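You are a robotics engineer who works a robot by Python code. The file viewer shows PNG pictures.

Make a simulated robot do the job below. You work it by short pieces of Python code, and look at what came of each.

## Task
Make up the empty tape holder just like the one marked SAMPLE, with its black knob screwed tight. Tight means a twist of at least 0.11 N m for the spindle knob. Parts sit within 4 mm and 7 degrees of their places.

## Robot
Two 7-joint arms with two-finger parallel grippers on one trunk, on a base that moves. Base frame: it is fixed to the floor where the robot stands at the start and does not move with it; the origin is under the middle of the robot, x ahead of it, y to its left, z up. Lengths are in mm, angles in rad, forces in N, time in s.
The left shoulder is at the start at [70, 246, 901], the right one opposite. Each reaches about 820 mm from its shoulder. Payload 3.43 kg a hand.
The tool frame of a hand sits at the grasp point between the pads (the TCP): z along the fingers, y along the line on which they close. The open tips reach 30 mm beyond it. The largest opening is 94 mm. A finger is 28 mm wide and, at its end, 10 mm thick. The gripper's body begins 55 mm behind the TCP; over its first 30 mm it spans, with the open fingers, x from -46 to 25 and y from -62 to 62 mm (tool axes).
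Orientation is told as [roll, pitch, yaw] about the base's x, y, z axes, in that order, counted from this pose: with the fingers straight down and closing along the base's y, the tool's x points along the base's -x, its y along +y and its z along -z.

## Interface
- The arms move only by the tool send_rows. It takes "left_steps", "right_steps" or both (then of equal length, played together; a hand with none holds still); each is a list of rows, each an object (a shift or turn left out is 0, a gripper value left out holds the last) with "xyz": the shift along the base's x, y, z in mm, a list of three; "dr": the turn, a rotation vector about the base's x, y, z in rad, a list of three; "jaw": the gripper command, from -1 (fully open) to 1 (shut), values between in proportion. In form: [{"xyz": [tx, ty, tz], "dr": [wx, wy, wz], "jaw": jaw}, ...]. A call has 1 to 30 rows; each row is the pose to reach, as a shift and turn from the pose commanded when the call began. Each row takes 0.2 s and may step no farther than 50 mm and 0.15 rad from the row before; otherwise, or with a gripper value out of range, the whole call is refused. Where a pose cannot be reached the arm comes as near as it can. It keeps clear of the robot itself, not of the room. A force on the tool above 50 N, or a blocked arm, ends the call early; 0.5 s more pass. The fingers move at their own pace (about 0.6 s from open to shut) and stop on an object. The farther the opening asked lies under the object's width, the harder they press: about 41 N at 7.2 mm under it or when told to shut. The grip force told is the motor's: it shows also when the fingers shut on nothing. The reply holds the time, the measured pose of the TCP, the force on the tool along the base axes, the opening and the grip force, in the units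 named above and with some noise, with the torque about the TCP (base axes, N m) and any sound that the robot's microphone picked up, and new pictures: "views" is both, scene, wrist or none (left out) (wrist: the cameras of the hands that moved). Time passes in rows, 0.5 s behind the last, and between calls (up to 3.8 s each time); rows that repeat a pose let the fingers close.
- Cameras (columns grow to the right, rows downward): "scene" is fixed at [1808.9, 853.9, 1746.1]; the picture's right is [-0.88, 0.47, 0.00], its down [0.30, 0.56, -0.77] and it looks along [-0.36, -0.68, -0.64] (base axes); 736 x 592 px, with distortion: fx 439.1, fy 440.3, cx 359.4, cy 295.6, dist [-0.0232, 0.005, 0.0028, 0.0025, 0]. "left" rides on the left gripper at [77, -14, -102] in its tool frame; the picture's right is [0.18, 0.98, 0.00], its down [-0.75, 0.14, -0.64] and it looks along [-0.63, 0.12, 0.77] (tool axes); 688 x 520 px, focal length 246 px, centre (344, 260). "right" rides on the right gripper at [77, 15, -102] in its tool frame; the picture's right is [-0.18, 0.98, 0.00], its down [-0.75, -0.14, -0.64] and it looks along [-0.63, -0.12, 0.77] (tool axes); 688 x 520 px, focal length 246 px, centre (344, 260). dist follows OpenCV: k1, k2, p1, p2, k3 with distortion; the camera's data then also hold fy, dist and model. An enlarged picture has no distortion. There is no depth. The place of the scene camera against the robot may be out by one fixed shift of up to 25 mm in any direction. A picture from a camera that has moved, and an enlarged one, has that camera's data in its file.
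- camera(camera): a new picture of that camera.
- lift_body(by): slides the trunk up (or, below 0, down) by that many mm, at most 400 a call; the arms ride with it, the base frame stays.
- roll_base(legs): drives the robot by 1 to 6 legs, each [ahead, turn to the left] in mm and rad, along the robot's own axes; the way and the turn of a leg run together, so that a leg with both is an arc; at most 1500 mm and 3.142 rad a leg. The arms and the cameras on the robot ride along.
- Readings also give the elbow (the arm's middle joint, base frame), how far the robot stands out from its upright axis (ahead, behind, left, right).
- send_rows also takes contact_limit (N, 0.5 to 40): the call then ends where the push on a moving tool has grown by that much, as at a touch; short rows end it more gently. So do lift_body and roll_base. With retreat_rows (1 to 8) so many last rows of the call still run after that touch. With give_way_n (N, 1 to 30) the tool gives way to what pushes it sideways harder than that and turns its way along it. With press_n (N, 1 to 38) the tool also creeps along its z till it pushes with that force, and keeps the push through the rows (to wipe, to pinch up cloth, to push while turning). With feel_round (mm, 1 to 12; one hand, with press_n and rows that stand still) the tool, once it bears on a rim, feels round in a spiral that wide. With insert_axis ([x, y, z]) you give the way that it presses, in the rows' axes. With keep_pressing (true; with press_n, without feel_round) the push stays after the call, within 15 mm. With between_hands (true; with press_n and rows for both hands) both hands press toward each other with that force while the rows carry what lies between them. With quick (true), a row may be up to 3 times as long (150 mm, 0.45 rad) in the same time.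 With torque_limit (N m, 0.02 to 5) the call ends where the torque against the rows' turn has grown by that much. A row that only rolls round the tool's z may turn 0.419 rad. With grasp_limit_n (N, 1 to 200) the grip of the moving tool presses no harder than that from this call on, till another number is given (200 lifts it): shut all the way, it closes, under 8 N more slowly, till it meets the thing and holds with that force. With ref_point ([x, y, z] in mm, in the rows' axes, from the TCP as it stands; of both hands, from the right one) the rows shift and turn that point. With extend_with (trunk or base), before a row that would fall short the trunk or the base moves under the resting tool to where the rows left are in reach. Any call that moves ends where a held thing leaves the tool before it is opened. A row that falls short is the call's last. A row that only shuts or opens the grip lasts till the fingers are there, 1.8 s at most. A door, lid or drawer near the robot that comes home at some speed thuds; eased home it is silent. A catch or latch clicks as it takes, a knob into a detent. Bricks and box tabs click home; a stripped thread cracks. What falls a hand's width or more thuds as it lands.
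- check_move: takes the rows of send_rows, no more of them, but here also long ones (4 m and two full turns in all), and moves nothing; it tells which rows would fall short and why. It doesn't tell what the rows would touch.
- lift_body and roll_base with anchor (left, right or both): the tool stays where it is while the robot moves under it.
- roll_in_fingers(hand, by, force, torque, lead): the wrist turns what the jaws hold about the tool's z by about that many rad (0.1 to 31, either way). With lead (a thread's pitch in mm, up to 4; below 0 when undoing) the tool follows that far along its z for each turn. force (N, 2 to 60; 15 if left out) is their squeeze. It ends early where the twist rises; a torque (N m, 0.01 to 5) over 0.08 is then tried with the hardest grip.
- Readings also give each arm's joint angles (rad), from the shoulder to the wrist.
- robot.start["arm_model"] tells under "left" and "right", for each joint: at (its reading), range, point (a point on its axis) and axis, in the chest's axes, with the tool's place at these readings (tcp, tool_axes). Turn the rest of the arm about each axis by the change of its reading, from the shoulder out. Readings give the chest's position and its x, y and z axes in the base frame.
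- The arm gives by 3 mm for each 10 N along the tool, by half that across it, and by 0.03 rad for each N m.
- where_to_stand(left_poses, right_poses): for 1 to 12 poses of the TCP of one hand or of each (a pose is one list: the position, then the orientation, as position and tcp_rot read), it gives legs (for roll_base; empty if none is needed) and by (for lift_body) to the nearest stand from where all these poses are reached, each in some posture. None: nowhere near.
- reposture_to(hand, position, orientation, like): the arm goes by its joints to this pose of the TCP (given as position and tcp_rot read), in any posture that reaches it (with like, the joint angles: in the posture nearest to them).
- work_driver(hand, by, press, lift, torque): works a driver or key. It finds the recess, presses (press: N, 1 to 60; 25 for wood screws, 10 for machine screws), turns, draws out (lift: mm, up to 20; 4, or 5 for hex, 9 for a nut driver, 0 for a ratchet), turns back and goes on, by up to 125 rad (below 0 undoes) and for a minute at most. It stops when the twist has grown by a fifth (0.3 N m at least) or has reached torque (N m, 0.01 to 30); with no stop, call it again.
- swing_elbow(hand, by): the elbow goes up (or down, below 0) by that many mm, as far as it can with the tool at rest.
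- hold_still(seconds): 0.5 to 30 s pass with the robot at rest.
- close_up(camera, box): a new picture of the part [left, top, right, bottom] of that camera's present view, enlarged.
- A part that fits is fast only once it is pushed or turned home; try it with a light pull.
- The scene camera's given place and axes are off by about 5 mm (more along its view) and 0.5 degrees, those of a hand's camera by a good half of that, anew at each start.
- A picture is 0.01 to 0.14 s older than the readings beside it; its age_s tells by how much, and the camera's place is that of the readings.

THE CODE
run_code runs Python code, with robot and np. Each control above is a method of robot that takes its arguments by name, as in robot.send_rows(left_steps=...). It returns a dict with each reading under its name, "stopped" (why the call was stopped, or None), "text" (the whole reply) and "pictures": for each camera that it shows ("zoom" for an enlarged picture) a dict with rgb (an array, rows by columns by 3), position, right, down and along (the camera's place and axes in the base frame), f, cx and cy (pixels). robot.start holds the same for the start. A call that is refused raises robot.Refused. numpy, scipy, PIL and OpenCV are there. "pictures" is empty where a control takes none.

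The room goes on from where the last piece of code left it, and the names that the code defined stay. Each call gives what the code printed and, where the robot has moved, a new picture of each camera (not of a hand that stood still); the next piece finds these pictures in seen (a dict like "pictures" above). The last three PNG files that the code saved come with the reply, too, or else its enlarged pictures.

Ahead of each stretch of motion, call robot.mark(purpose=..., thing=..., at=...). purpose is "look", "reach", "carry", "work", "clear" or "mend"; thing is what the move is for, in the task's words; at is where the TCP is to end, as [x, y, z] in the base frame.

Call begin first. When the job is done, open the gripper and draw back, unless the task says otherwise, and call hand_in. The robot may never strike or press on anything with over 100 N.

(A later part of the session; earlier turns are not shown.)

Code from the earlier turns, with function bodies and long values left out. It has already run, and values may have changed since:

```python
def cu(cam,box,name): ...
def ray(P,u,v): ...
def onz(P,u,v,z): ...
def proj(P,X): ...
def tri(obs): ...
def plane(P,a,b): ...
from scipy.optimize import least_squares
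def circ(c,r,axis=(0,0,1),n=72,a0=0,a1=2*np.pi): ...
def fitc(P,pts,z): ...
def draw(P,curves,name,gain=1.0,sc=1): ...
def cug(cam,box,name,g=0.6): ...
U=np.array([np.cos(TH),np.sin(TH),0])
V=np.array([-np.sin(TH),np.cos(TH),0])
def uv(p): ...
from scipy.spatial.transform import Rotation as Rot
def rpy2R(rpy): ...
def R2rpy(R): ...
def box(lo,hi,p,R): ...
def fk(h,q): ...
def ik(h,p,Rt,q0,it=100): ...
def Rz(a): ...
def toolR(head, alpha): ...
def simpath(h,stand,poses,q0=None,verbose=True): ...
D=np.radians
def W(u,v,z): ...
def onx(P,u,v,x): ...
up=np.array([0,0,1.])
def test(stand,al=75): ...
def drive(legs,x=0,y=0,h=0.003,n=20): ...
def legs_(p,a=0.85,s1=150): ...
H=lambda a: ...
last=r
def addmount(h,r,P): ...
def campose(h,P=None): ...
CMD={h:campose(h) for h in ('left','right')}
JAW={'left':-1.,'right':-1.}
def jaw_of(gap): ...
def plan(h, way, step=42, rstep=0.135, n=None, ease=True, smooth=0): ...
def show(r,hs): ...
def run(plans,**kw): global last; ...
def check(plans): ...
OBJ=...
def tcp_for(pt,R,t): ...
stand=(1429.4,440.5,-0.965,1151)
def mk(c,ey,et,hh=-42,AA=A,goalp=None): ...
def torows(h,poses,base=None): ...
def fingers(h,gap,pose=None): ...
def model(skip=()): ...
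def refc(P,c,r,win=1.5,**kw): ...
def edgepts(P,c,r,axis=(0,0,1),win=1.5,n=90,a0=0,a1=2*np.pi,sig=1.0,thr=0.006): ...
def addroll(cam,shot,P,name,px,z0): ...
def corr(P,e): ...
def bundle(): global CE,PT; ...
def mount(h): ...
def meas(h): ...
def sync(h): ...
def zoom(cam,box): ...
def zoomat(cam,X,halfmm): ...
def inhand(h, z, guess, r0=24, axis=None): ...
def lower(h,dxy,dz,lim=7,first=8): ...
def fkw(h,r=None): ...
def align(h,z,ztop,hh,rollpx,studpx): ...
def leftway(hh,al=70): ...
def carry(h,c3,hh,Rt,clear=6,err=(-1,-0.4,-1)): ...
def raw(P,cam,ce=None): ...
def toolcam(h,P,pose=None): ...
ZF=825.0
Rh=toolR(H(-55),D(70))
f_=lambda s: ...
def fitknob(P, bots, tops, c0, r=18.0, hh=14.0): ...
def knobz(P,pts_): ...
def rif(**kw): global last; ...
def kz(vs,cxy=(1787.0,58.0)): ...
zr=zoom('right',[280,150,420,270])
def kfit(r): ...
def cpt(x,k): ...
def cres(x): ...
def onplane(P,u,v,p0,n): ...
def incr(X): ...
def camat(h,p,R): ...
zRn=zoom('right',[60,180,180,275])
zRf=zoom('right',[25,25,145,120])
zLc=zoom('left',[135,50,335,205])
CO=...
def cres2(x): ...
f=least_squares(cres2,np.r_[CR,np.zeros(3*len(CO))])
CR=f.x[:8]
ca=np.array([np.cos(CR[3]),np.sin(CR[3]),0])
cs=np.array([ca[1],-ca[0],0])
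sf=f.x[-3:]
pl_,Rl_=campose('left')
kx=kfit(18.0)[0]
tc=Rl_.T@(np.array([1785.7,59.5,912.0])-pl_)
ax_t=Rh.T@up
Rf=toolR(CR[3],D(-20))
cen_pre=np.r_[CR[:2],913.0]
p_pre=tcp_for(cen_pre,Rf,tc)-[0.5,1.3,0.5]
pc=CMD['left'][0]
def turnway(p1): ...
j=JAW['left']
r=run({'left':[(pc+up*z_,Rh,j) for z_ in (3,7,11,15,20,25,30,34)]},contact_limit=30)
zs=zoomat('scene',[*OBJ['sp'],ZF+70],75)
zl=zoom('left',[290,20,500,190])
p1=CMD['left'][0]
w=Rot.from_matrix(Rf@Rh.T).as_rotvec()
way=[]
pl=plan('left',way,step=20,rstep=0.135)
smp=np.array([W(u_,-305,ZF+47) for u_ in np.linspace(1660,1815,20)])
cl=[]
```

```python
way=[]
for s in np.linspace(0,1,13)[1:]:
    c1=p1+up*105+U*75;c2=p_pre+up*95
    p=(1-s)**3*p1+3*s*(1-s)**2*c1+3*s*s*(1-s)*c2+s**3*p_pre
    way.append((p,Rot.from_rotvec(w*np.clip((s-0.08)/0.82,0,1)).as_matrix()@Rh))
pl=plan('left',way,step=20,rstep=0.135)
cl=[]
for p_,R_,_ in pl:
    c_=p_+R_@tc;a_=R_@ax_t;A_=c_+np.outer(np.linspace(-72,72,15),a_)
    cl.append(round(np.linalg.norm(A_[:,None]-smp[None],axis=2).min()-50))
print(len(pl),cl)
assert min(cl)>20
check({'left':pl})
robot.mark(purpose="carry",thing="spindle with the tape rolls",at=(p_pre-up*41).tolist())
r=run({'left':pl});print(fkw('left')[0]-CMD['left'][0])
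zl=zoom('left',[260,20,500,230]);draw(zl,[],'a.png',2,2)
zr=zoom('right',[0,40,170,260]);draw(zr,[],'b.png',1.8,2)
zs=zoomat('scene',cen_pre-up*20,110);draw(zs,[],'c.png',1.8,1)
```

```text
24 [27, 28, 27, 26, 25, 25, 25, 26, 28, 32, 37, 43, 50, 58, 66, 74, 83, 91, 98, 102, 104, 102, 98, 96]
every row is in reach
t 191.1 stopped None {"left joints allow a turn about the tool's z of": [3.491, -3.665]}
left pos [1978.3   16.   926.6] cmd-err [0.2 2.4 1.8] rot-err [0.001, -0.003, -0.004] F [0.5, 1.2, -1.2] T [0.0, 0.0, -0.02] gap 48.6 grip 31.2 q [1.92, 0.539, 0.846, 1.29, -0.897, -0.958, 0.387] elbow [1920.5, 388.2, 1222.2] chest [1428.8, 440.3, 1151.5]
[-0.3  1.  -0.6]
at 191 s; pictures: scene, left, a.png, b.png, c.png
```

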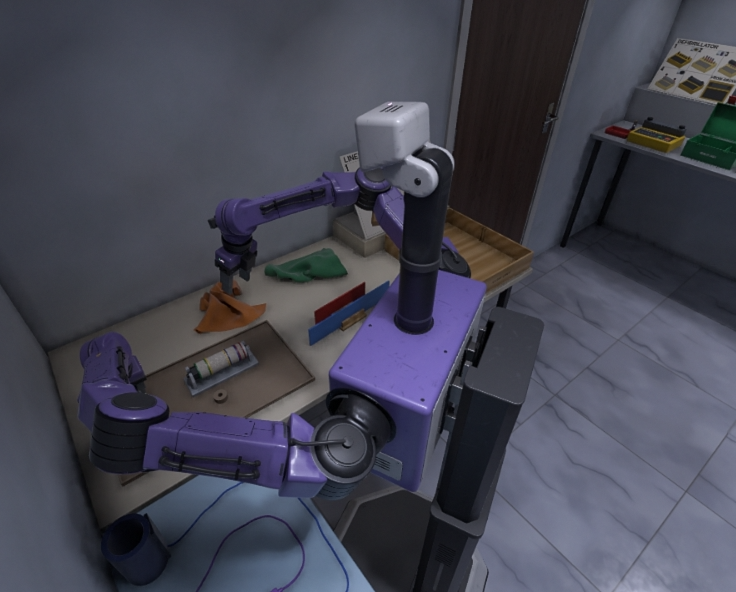

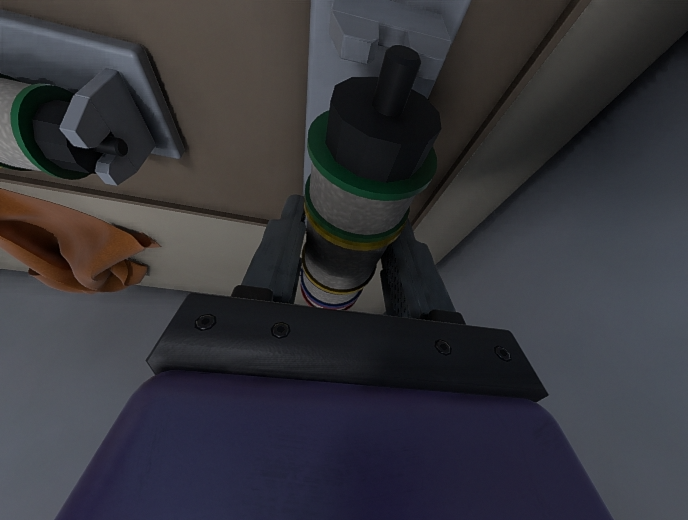

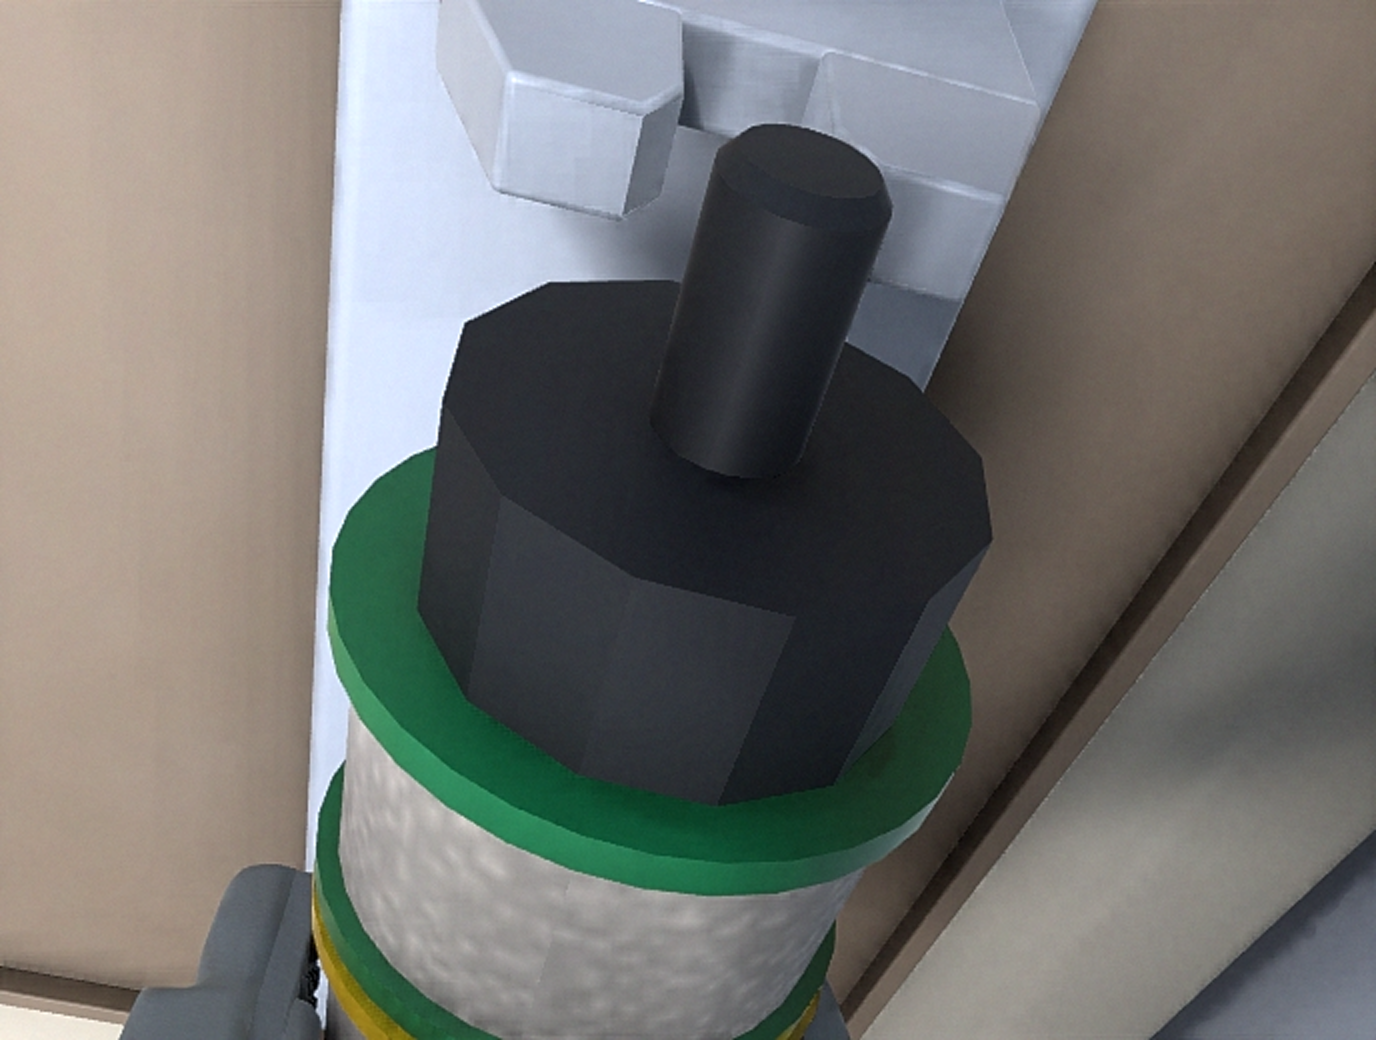

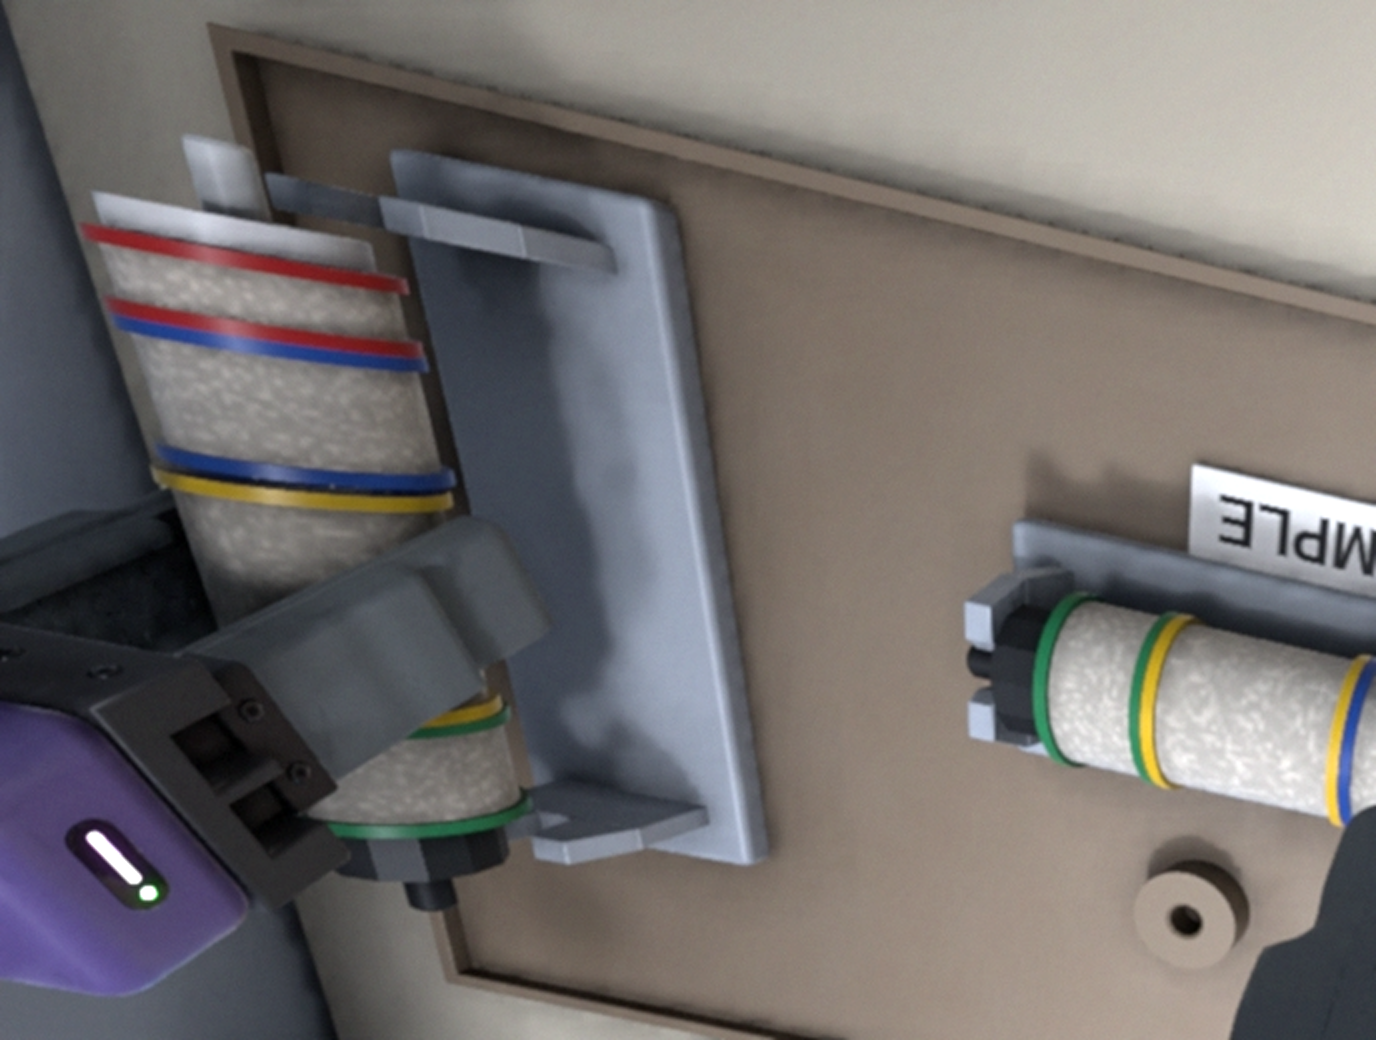

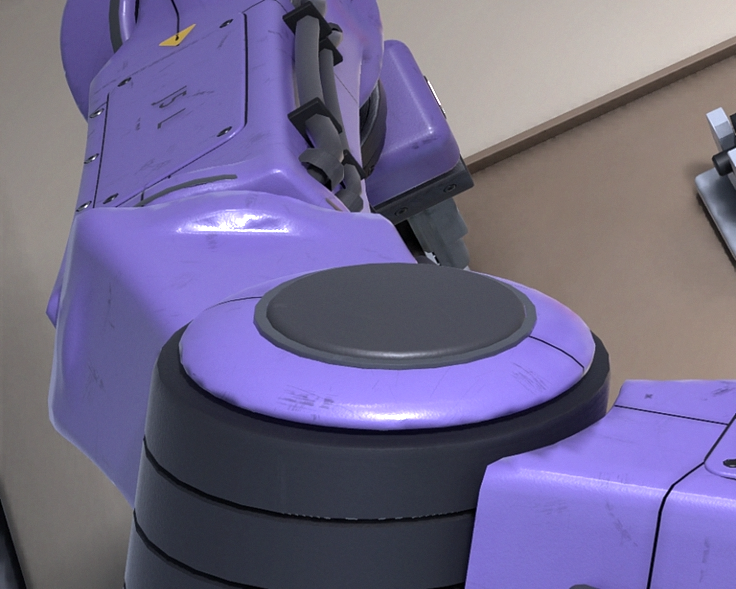

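```python
vs2=[(0,0,417,607),(1,0,467,699),(2,0,577,774),(3,0,717,804),(4,0,833,785),(0,1,443,402),(1,1,502,494),(2,1,636,576),(3,1,796,618),(4,1,925,602),(5,1,992,540),(6,1,982,459),(7,1,910,379),(-1,1,466,321),(-2,1,550,282)]
def knobfit(P,vs_):
    def mdl(x,i,t):
        Rt_=Rot.from_rotvec(x[4]*cs+x[5]*up).as_matrix()
        return x[:3]+Rt_@(18*np.cos(x[3]+i*np.pi/6)*(-cs)+18*np.sin(x[3]+i*np.pi/6)*up+14*(t-1)*ca)
    f=least_squares(lambda x:np.concatenate([proj(P,mdl(x,i,t))-[u/2,v/2] for i,t,u,v in vs_]),[*(CR[:3]+ca*74+up*27),0.2,0,0]);return f.x,np.abs(f.fun).max()
def postfit(P,l,sig=3):
    def res(x):
        out=[]
        for k,u,v in l:
            o,d=ray(P,u,v);w=cpt(CR,k)+x-o;out+=list((w-d*(w@d))/0.15)
        return np.r_[out,x/sig]
    f=least_squares(res,np.zeros(3));return f.x,np.abs(f.fun).max()*0.15
kx,e=knobfit(zl,vs2);sft,e2=postfit(zl,[(k,u/2,v/2) for k,u,v in [((1,1,-1,1),510,71),((1,0,-1,1),495,191),((1,1,-1,0),642,105),((1,0,-1,0),622,219),((1,1,1,1),1006,197),((1,0,1,1),960,302)]])
print('knob face',incr(kx[:3]),np.round(kx[3:],4).tolist(),e,'post shift',incr(CR[:3]+sft),e2,'rel',incr(kx[:3]-sft))
zrf=zoom('right',[0,55,120,150]);draw(zrf,[],'a.png',1.8,2)
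zrn=zoom('right',[40,180,140,255]);draw(zrn,[circ(kx[:3]+ca*14,4)],'b.png',2.2,1)
```

```text
knob face [74.9  0.3 27.1] [0.1975, 0.0007, -0.0061] 1.4810503142308562 post shift [0.2 1.4 3.1] 0.1677320002293161 rel [74.6 -1.1 24. ]
at 191 s; pictures: a.png, b.png
```

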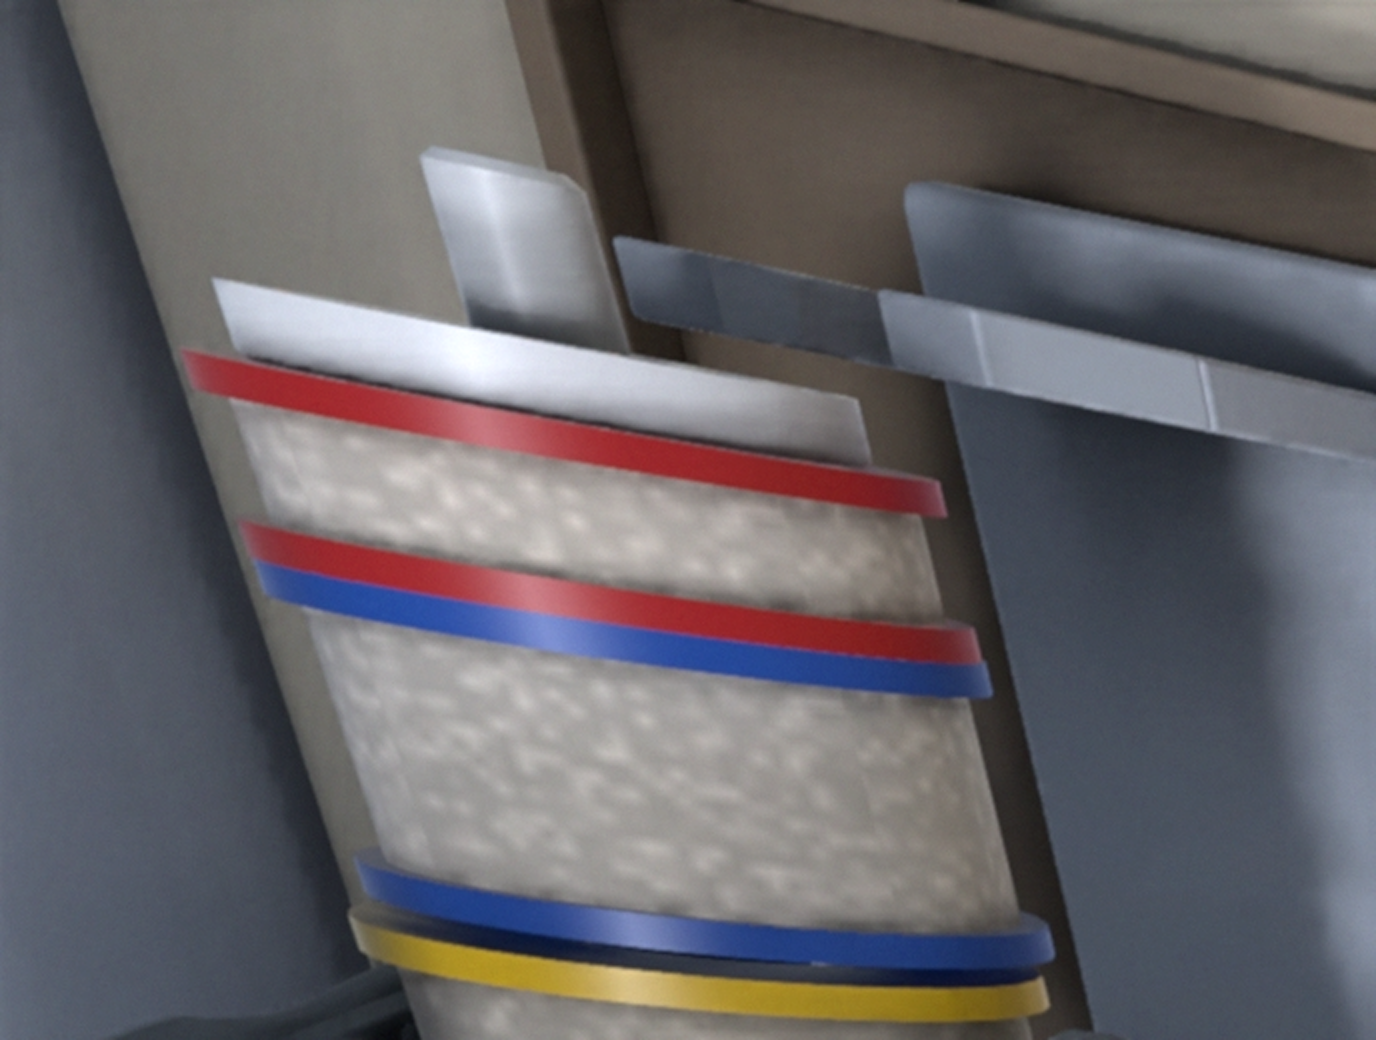

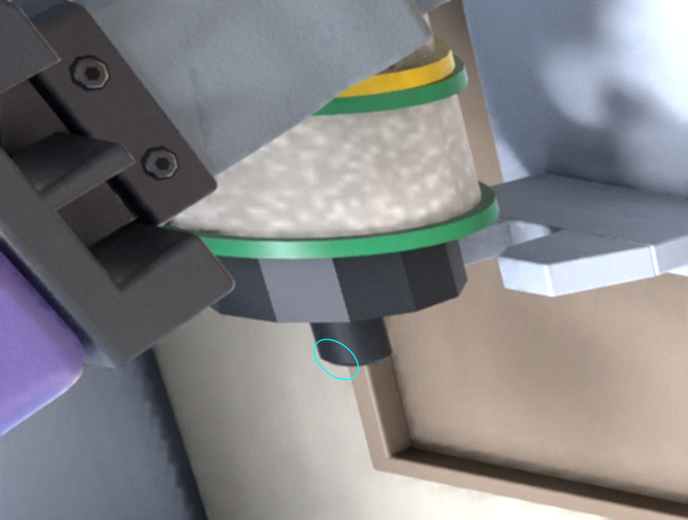

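```python
sf2,e=postfit(zrf,[(k,u/2,v/2) for k,u,v in [((-1,1,1,1),613,235),((-1,0,1,1),633,316),((-1,1,-1,0),878,289),((-1,0,-1,0),894,367),((-1,1,-1,1),975,308),((-1,0,-1,1),991,387)]],1.5);print(sf2,e)
sn2,e=postfit(zrn,[((1,0,-1,0),499,257),((1,1,-1,0),504,288),((1,0,-1,1),548,265),((1,1,-1,1),553,296)],1.5);print(sn2,e)
for hh in (24,25.5,27):
    z_=CR[2]+hh
    print(hh,'flange face',incr(onz(zrf,275,170,z_+sf2[2])-sf2),'pin end',incr(onz(zrf,250,80,z_+sf2[2])-sf2),'knob pin end',incr(onz(zrn,354,355,z_+sn2[2])-sn2))
```

```text
[-2.5 -1.6  1.5] 0.28468864517759584
[-1.  -0.8 -0.3] 0.3452807367942797
24 flange face [-71.4   1.1  24. ] pin end [-85.4   1.   24. ] knob pin end [89.8  1.3 24. ]
25.5 flange face [-71.4  -0.6  25.5] pin end [-85.4  -0.7  25.5] knob pin end [89.  -0.3 25.5]
27 flange face [-71.4  -2.2  27. ] pin end [-85.3  -2.3  27. ] knob pin end [88.1 -2.  27. ]
at 191 s; pictures: none, as the robot has not moved
```

```python
pc=CMD['left'][0]-ca*1.9+cs*0.8;j=JAW['left']
robot.mark(purpose="carry",thing="spindle with the tape rolls",at=(pc-up*39.5).tolist())
r=run({'left':[(pc-up*z_,Rf,j) for z_ in (1,3,6,9,13,17,21,25,29,32,35,37,38.5,39.5)]},contact_limit=4)
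print(fkw('left')[0]-CMD['left'][0])
zl=zoom('left',[260,20,500,230]);draw(zl,[],'a.png',2,2)
zrf=zoom('right',[20,50,140,145]);draw(zrf,[],'b.png',1.8,1)
zr=zoom('right',[0,40,200,260]);draw(zr,[],'c.png',1.8,1)
```

```text
t 194.3 stopped None {"left joints allow a turn about the tool's z of": [3.491, -3.665]}
left pos [1981.2   13.3  885.2] cmd-err [ 2.   1.5 -0.1] rot-err [-0.001, -0.004, -0.006] F [0.9, 1.0, -1.2] T [-0.01, 0.02, -0.02] gap 48.6 grip 31.1 q [1.841, 0.508, 0.826, 1.237, -0.922, -0.878, 0.347] elbow [1920.1, 379.5, 1204.0] chest [1428.6, 440.5, 1151.6]
[ 2.2  0.6 -0.9]
at 194 s; pictures: scene, left, a.png, b.png, c.png
```

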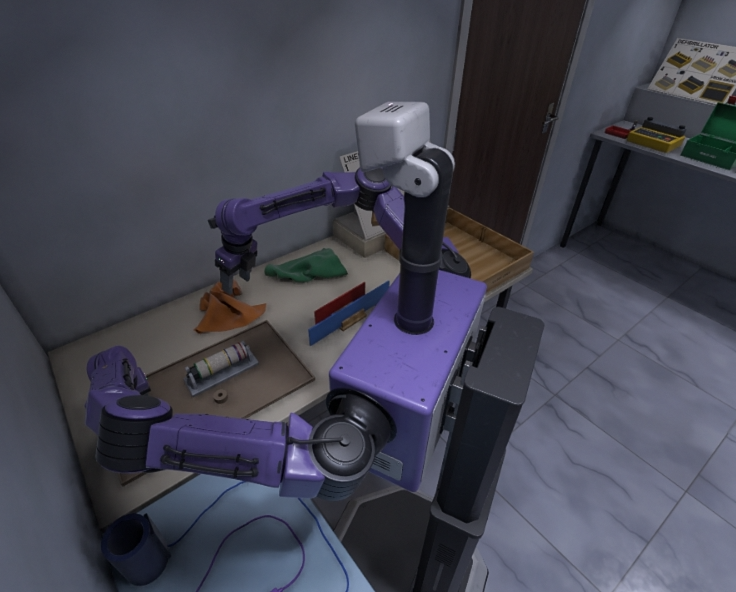

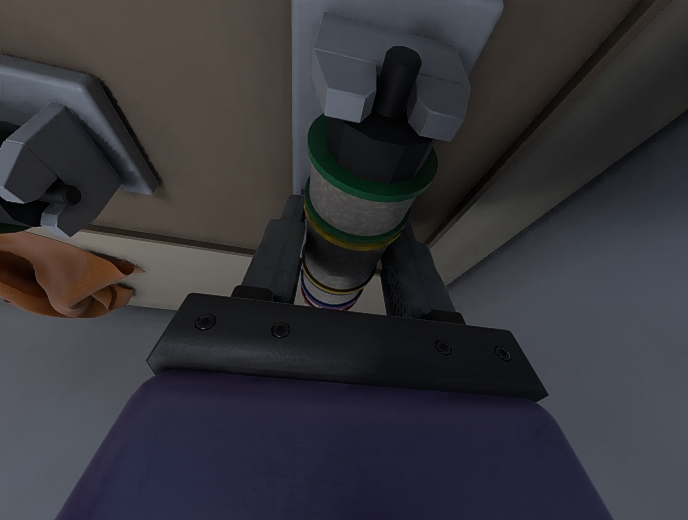

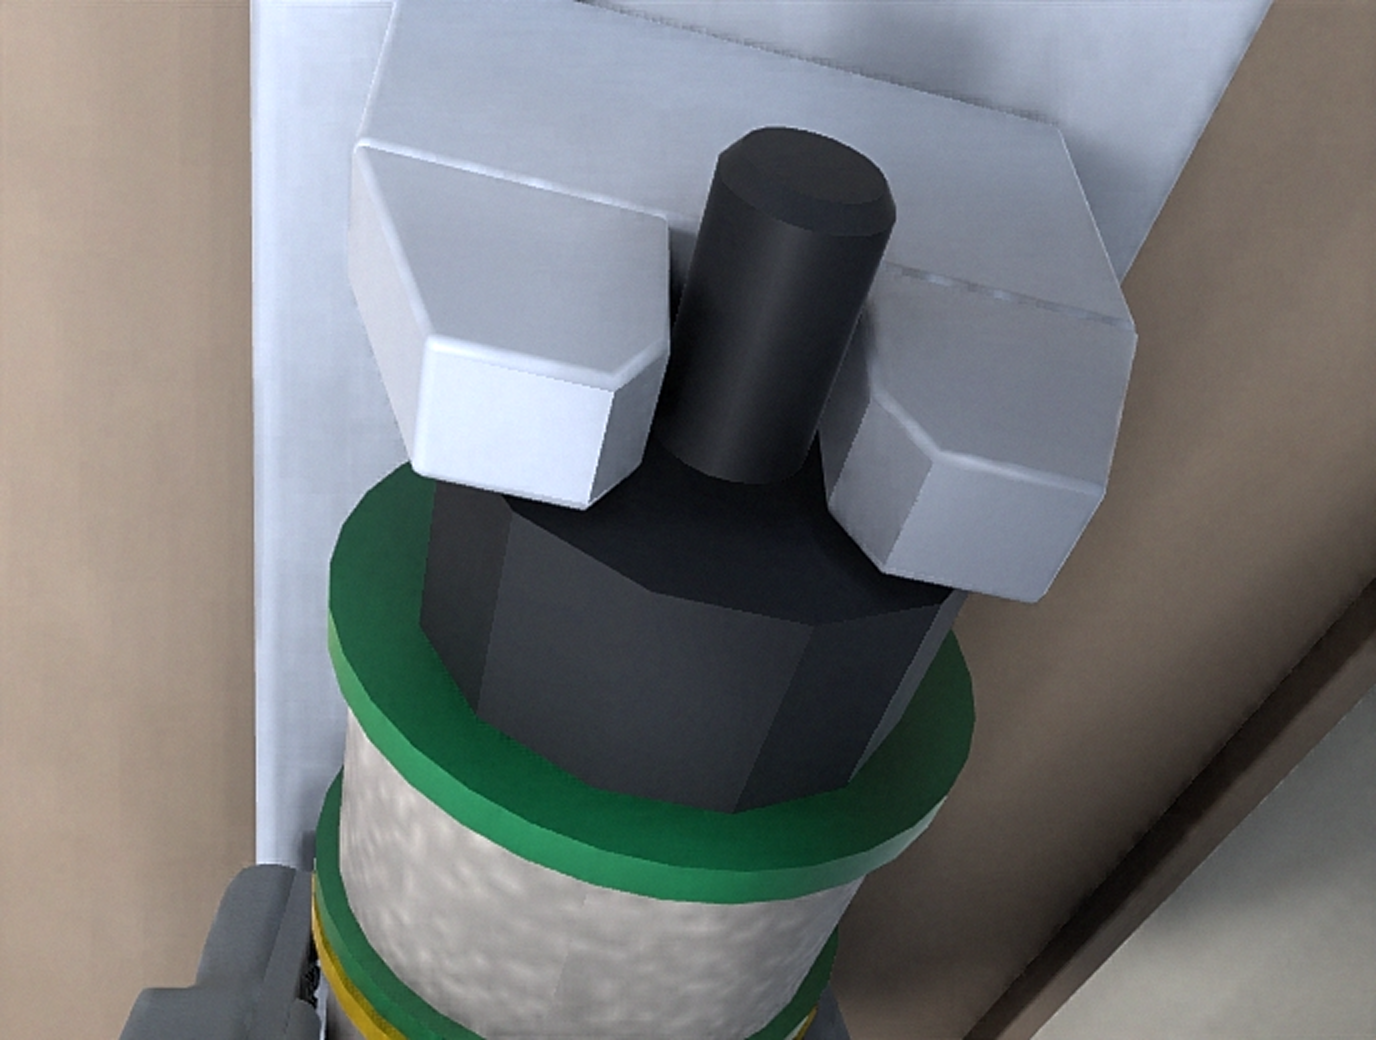

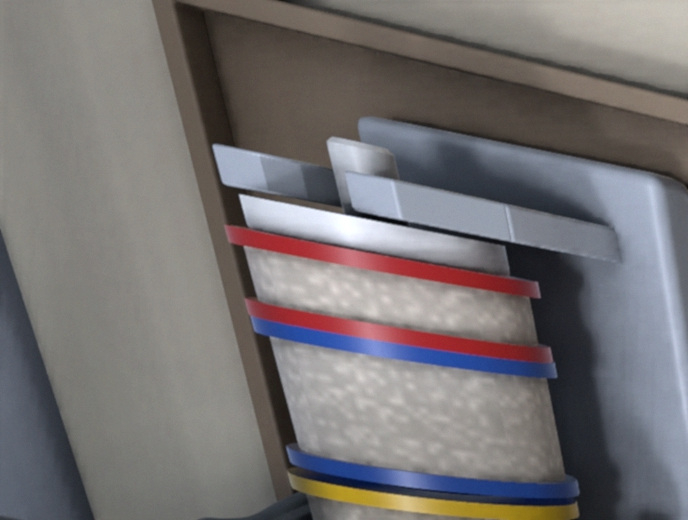

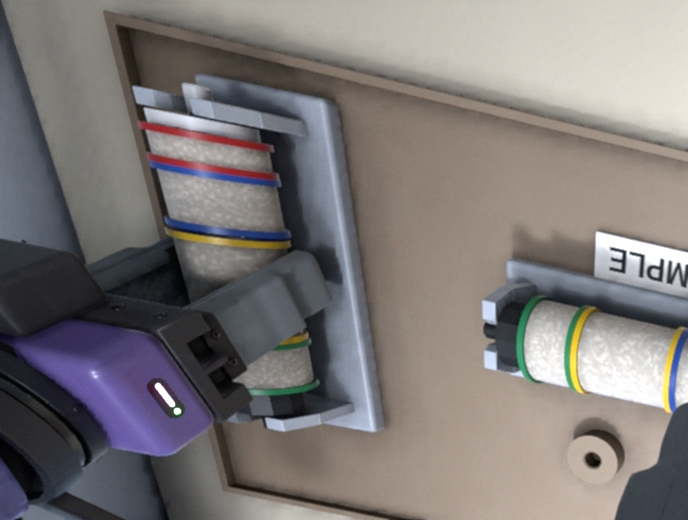

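```python
vs3=[(0,0,420,625),(1,0,477,716),(2,0,594,787),(3,0,733,813),(4,0,846,788),(1,1,513,511),(2,1,654,591),(3,1,815,626),(4,1,941,604)]
kx,e=knobfit(zl,vs3);sft,e2=postfit(zl,[(k,u/2,v/2) for k,u,v in [((1,1,-1,1),427,337),((1,0,-1,1),412,472),((1,1,-1,0),614,380),((1,0,-1,0),586,510),((1,1,1,1),1105,489),((1,0,1,1),1042,603),((1,1,1,0),936,452),((1,0,1,0),882,571)]])
rel=incr(kx[:3]-sft);print(rel,np.round(kx[3:],4).tolist(),e,e2)
assert rel[2]<-11.5
pc=CMD['left'][0]
pend=pc-Rf[:,2]*75+up*85+V*30-U*20
robot.mark(purpose="clear",thing="spindle with the tape rolls",at=pend.tolist())
r=run({'left':[(pc,Rf,jaw_of(56)),(pc,Rf,jaw_of(72))]})
r=run({'left':plan('left',[(pc-Rf[:,2]*60,Rf),(pend,Rf)],step=26,smooth=1)})
zr=zoom('right',[20,50,370,250]);draw(zr,[],'a.png',1.5,2)
zl=zoomat('left',np.r_[CR[:2],872],110);draw(zl,[],'b.png',1.8,2)
```

```text
[ 72.4   0.9 -15.4] [0.2507, -0.0035, -0.0043] 0.6989362119675206 0.20780939144328595
t 195.1 stopped None {'left_mean force': [-0.26, 0.18, -0.08], 'right_mean force': [-0.24, -0.08, 0.0], "left joints allow a turn about the tool's z of": [3.491, -3.665]}
left pos [1982.1   13.5  885. ] cmd-err [ 2.9  1.7 -0.3] rot-err [0.0, -0.005, -0.001] F [0.5, -0.8, 0.2] T [-0.02, 0.0, -0.02] gap 72.1 grip 0.0 q [1.841, 0.506, 0.822, 1.239, -0.922, -0.874, 0.351] elbow [1920.1, 379.5, 1204.0] chest [1428.7, 440.4, 1151.5]
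t 197.2 stopped None {"left joints allow a turn about the tool's z of": [3.84, -3.665]}
left pos [1948.8   63.1 1039.1] cmd-err [-1.4 -0.4 -1.6] rot-err [-0.002, -0.004, -0.003] F [-0.4, -0.3, 0.1] T [-0.02, -0.01, 0.0] gap 72.1 grip 0.1 q [2.253, 0.691, 0.815, 1.59, -0.824, -1.145, 0.546] elbow [1922.2, 456.3, 1286.0] chest [1428.6, 440.7, 1151.9]
at 197 s; pictures: scene, left, a.png, b.png
```

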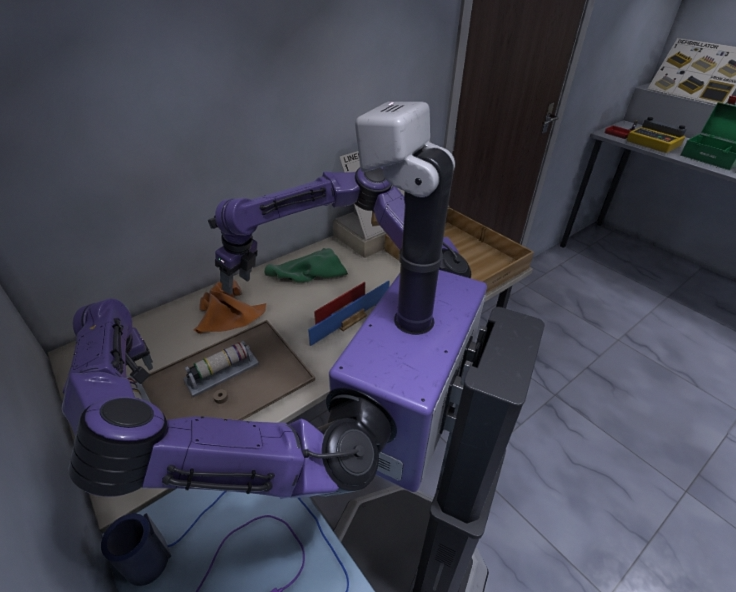

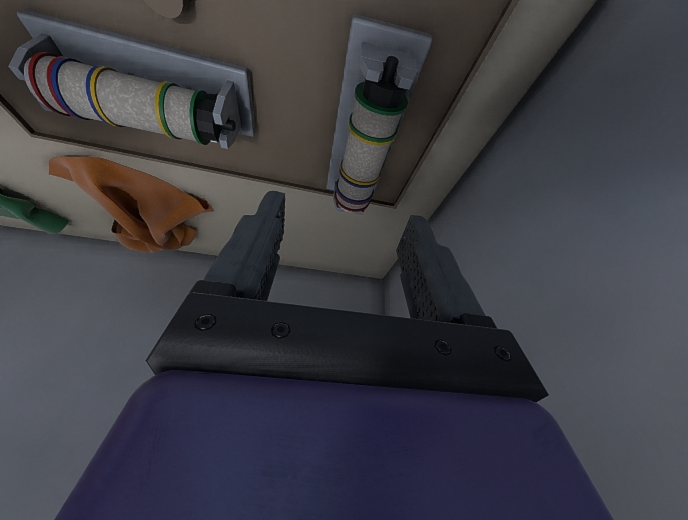

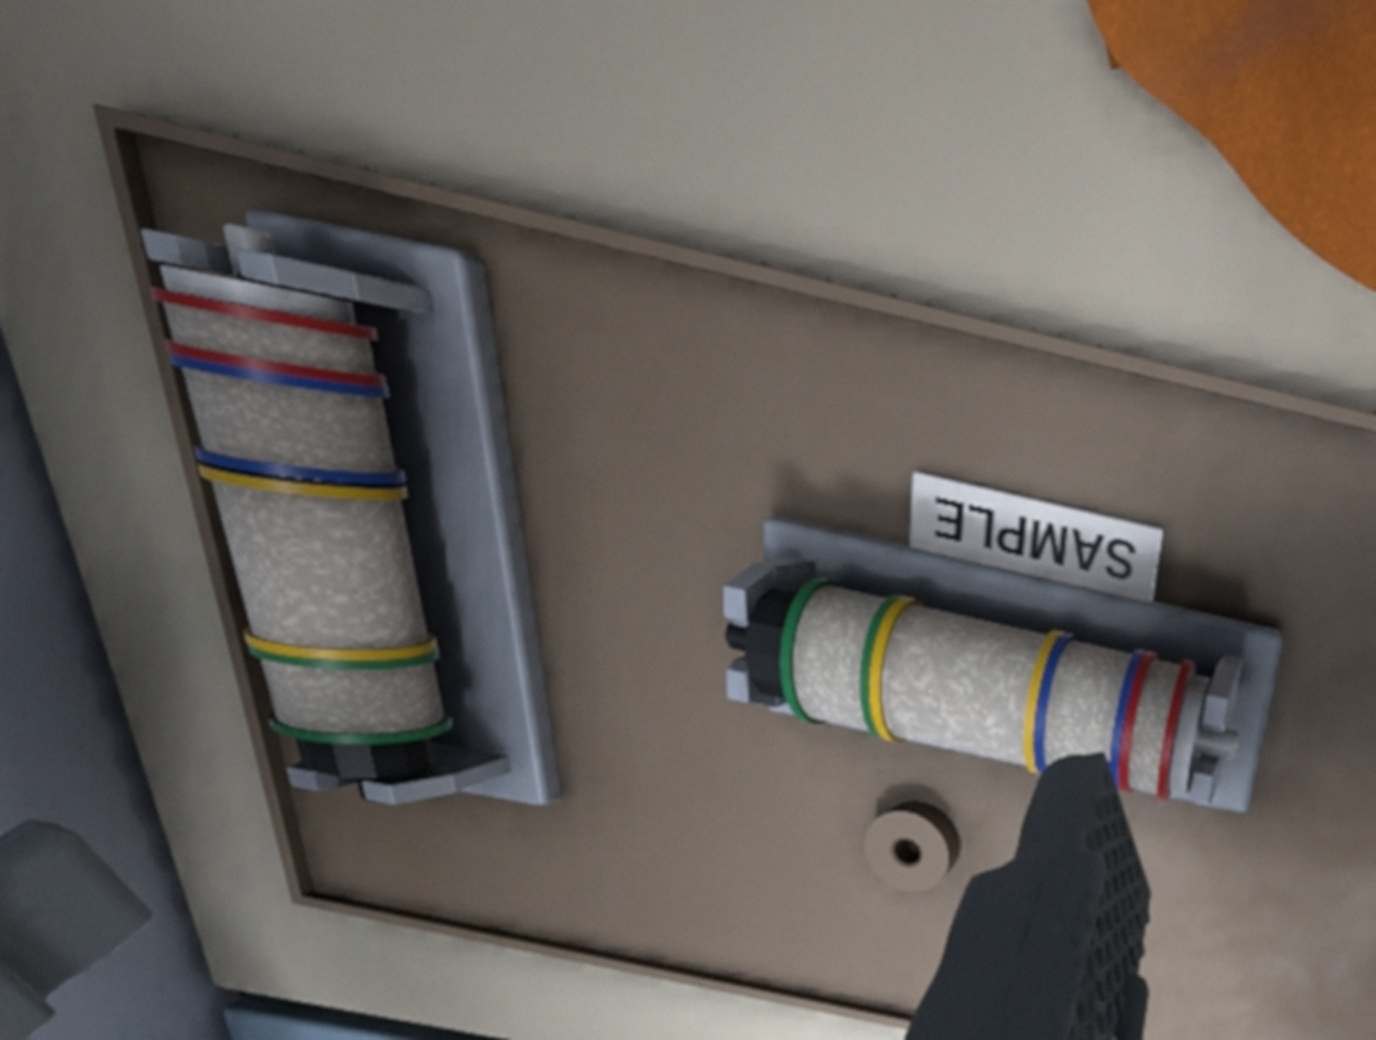

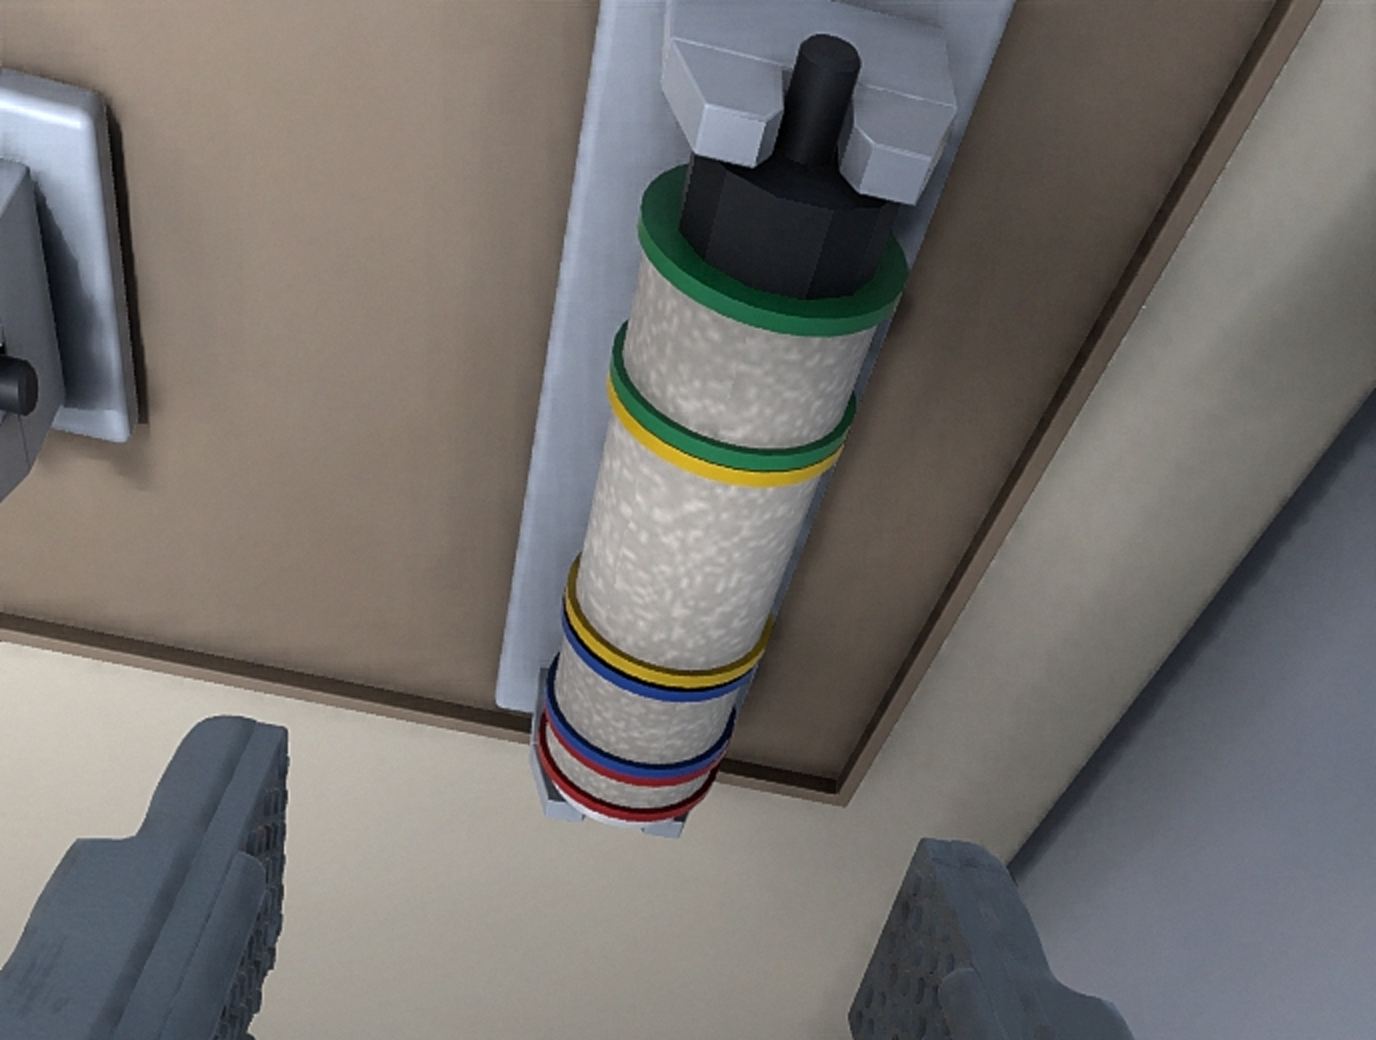

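```python
za=zoom('left',[0,0,270,180]);draw(za,[],'a.png',1.8,2)
zb=zoom('right',[50,55,190,235]);draw(zb,[],'b.png',1.6,2)
```

```text
at 197 s; pictures: a.png, b.png
```

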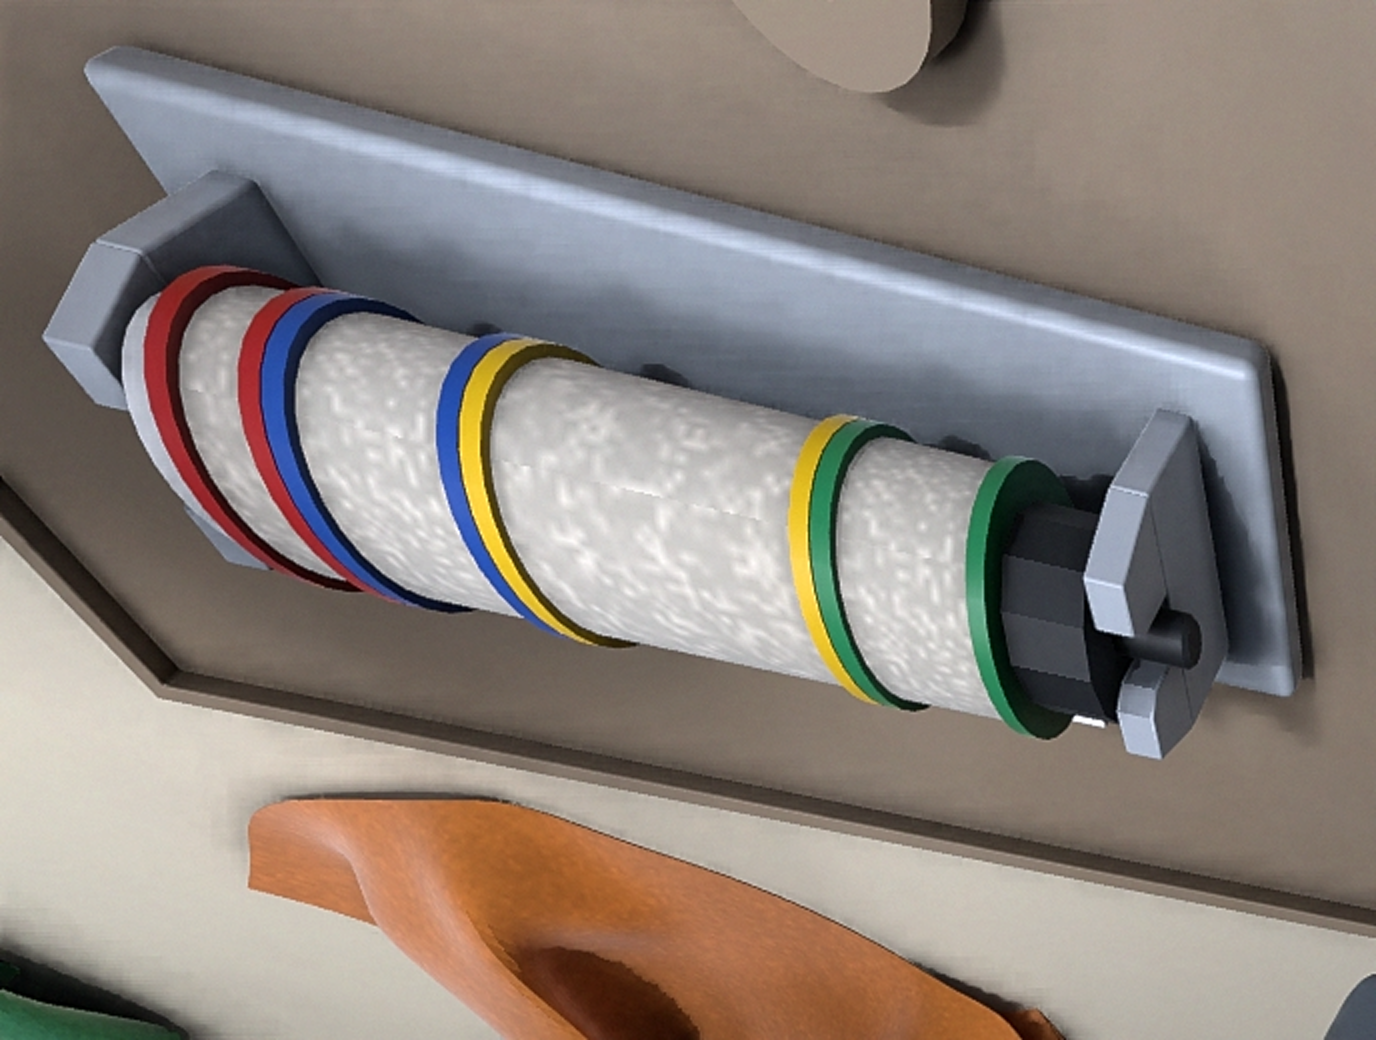

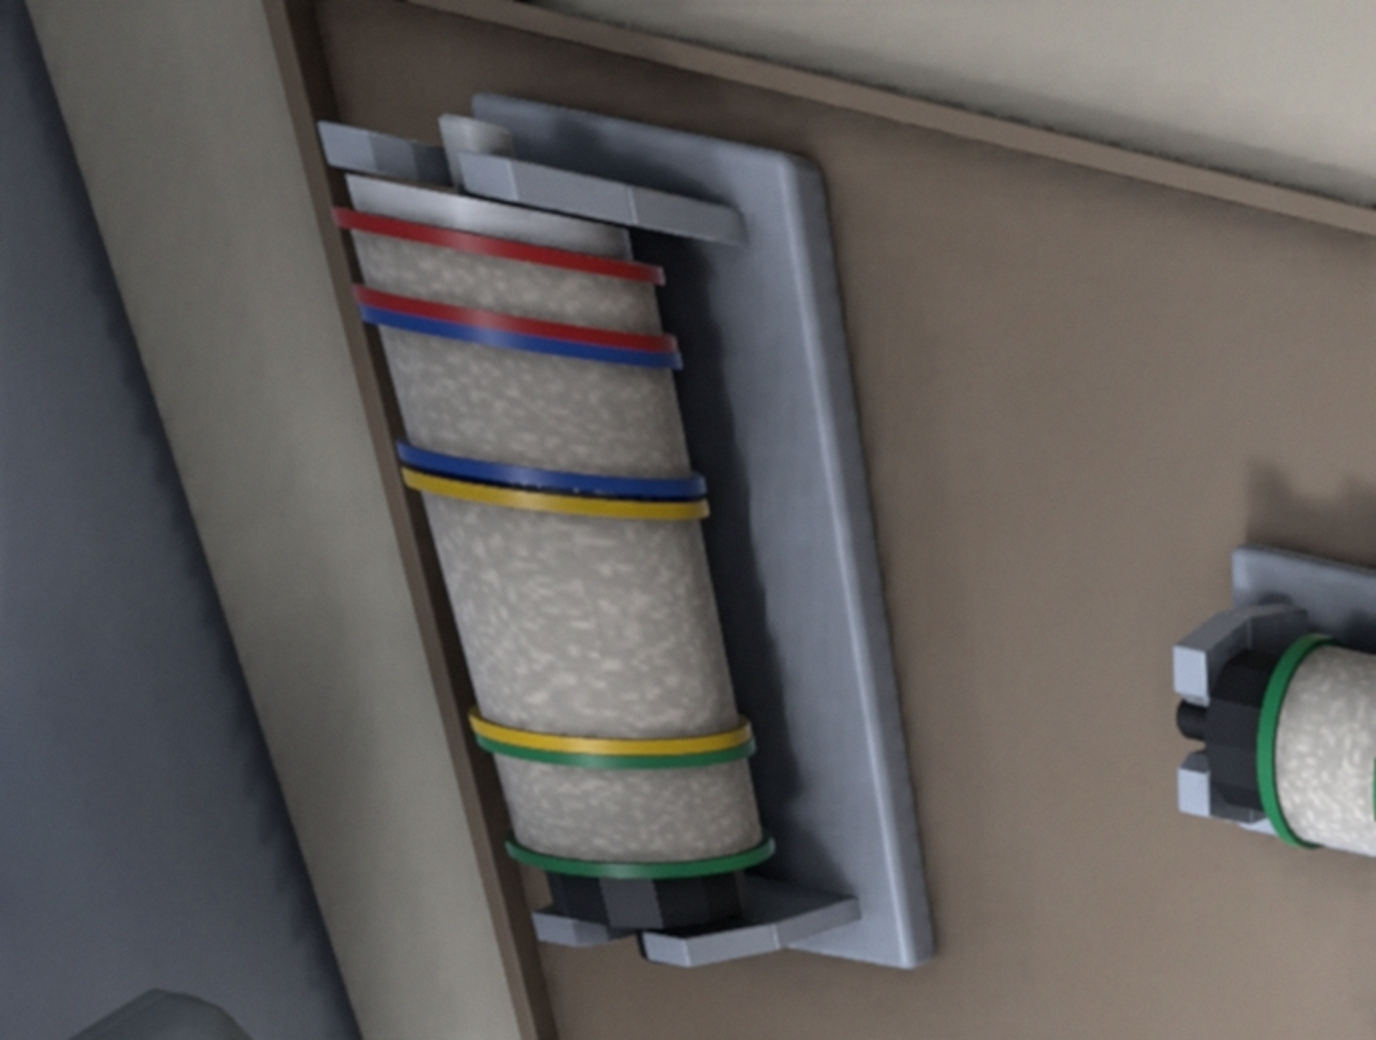

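Request:
hand_in()

```text
Handed in.
```

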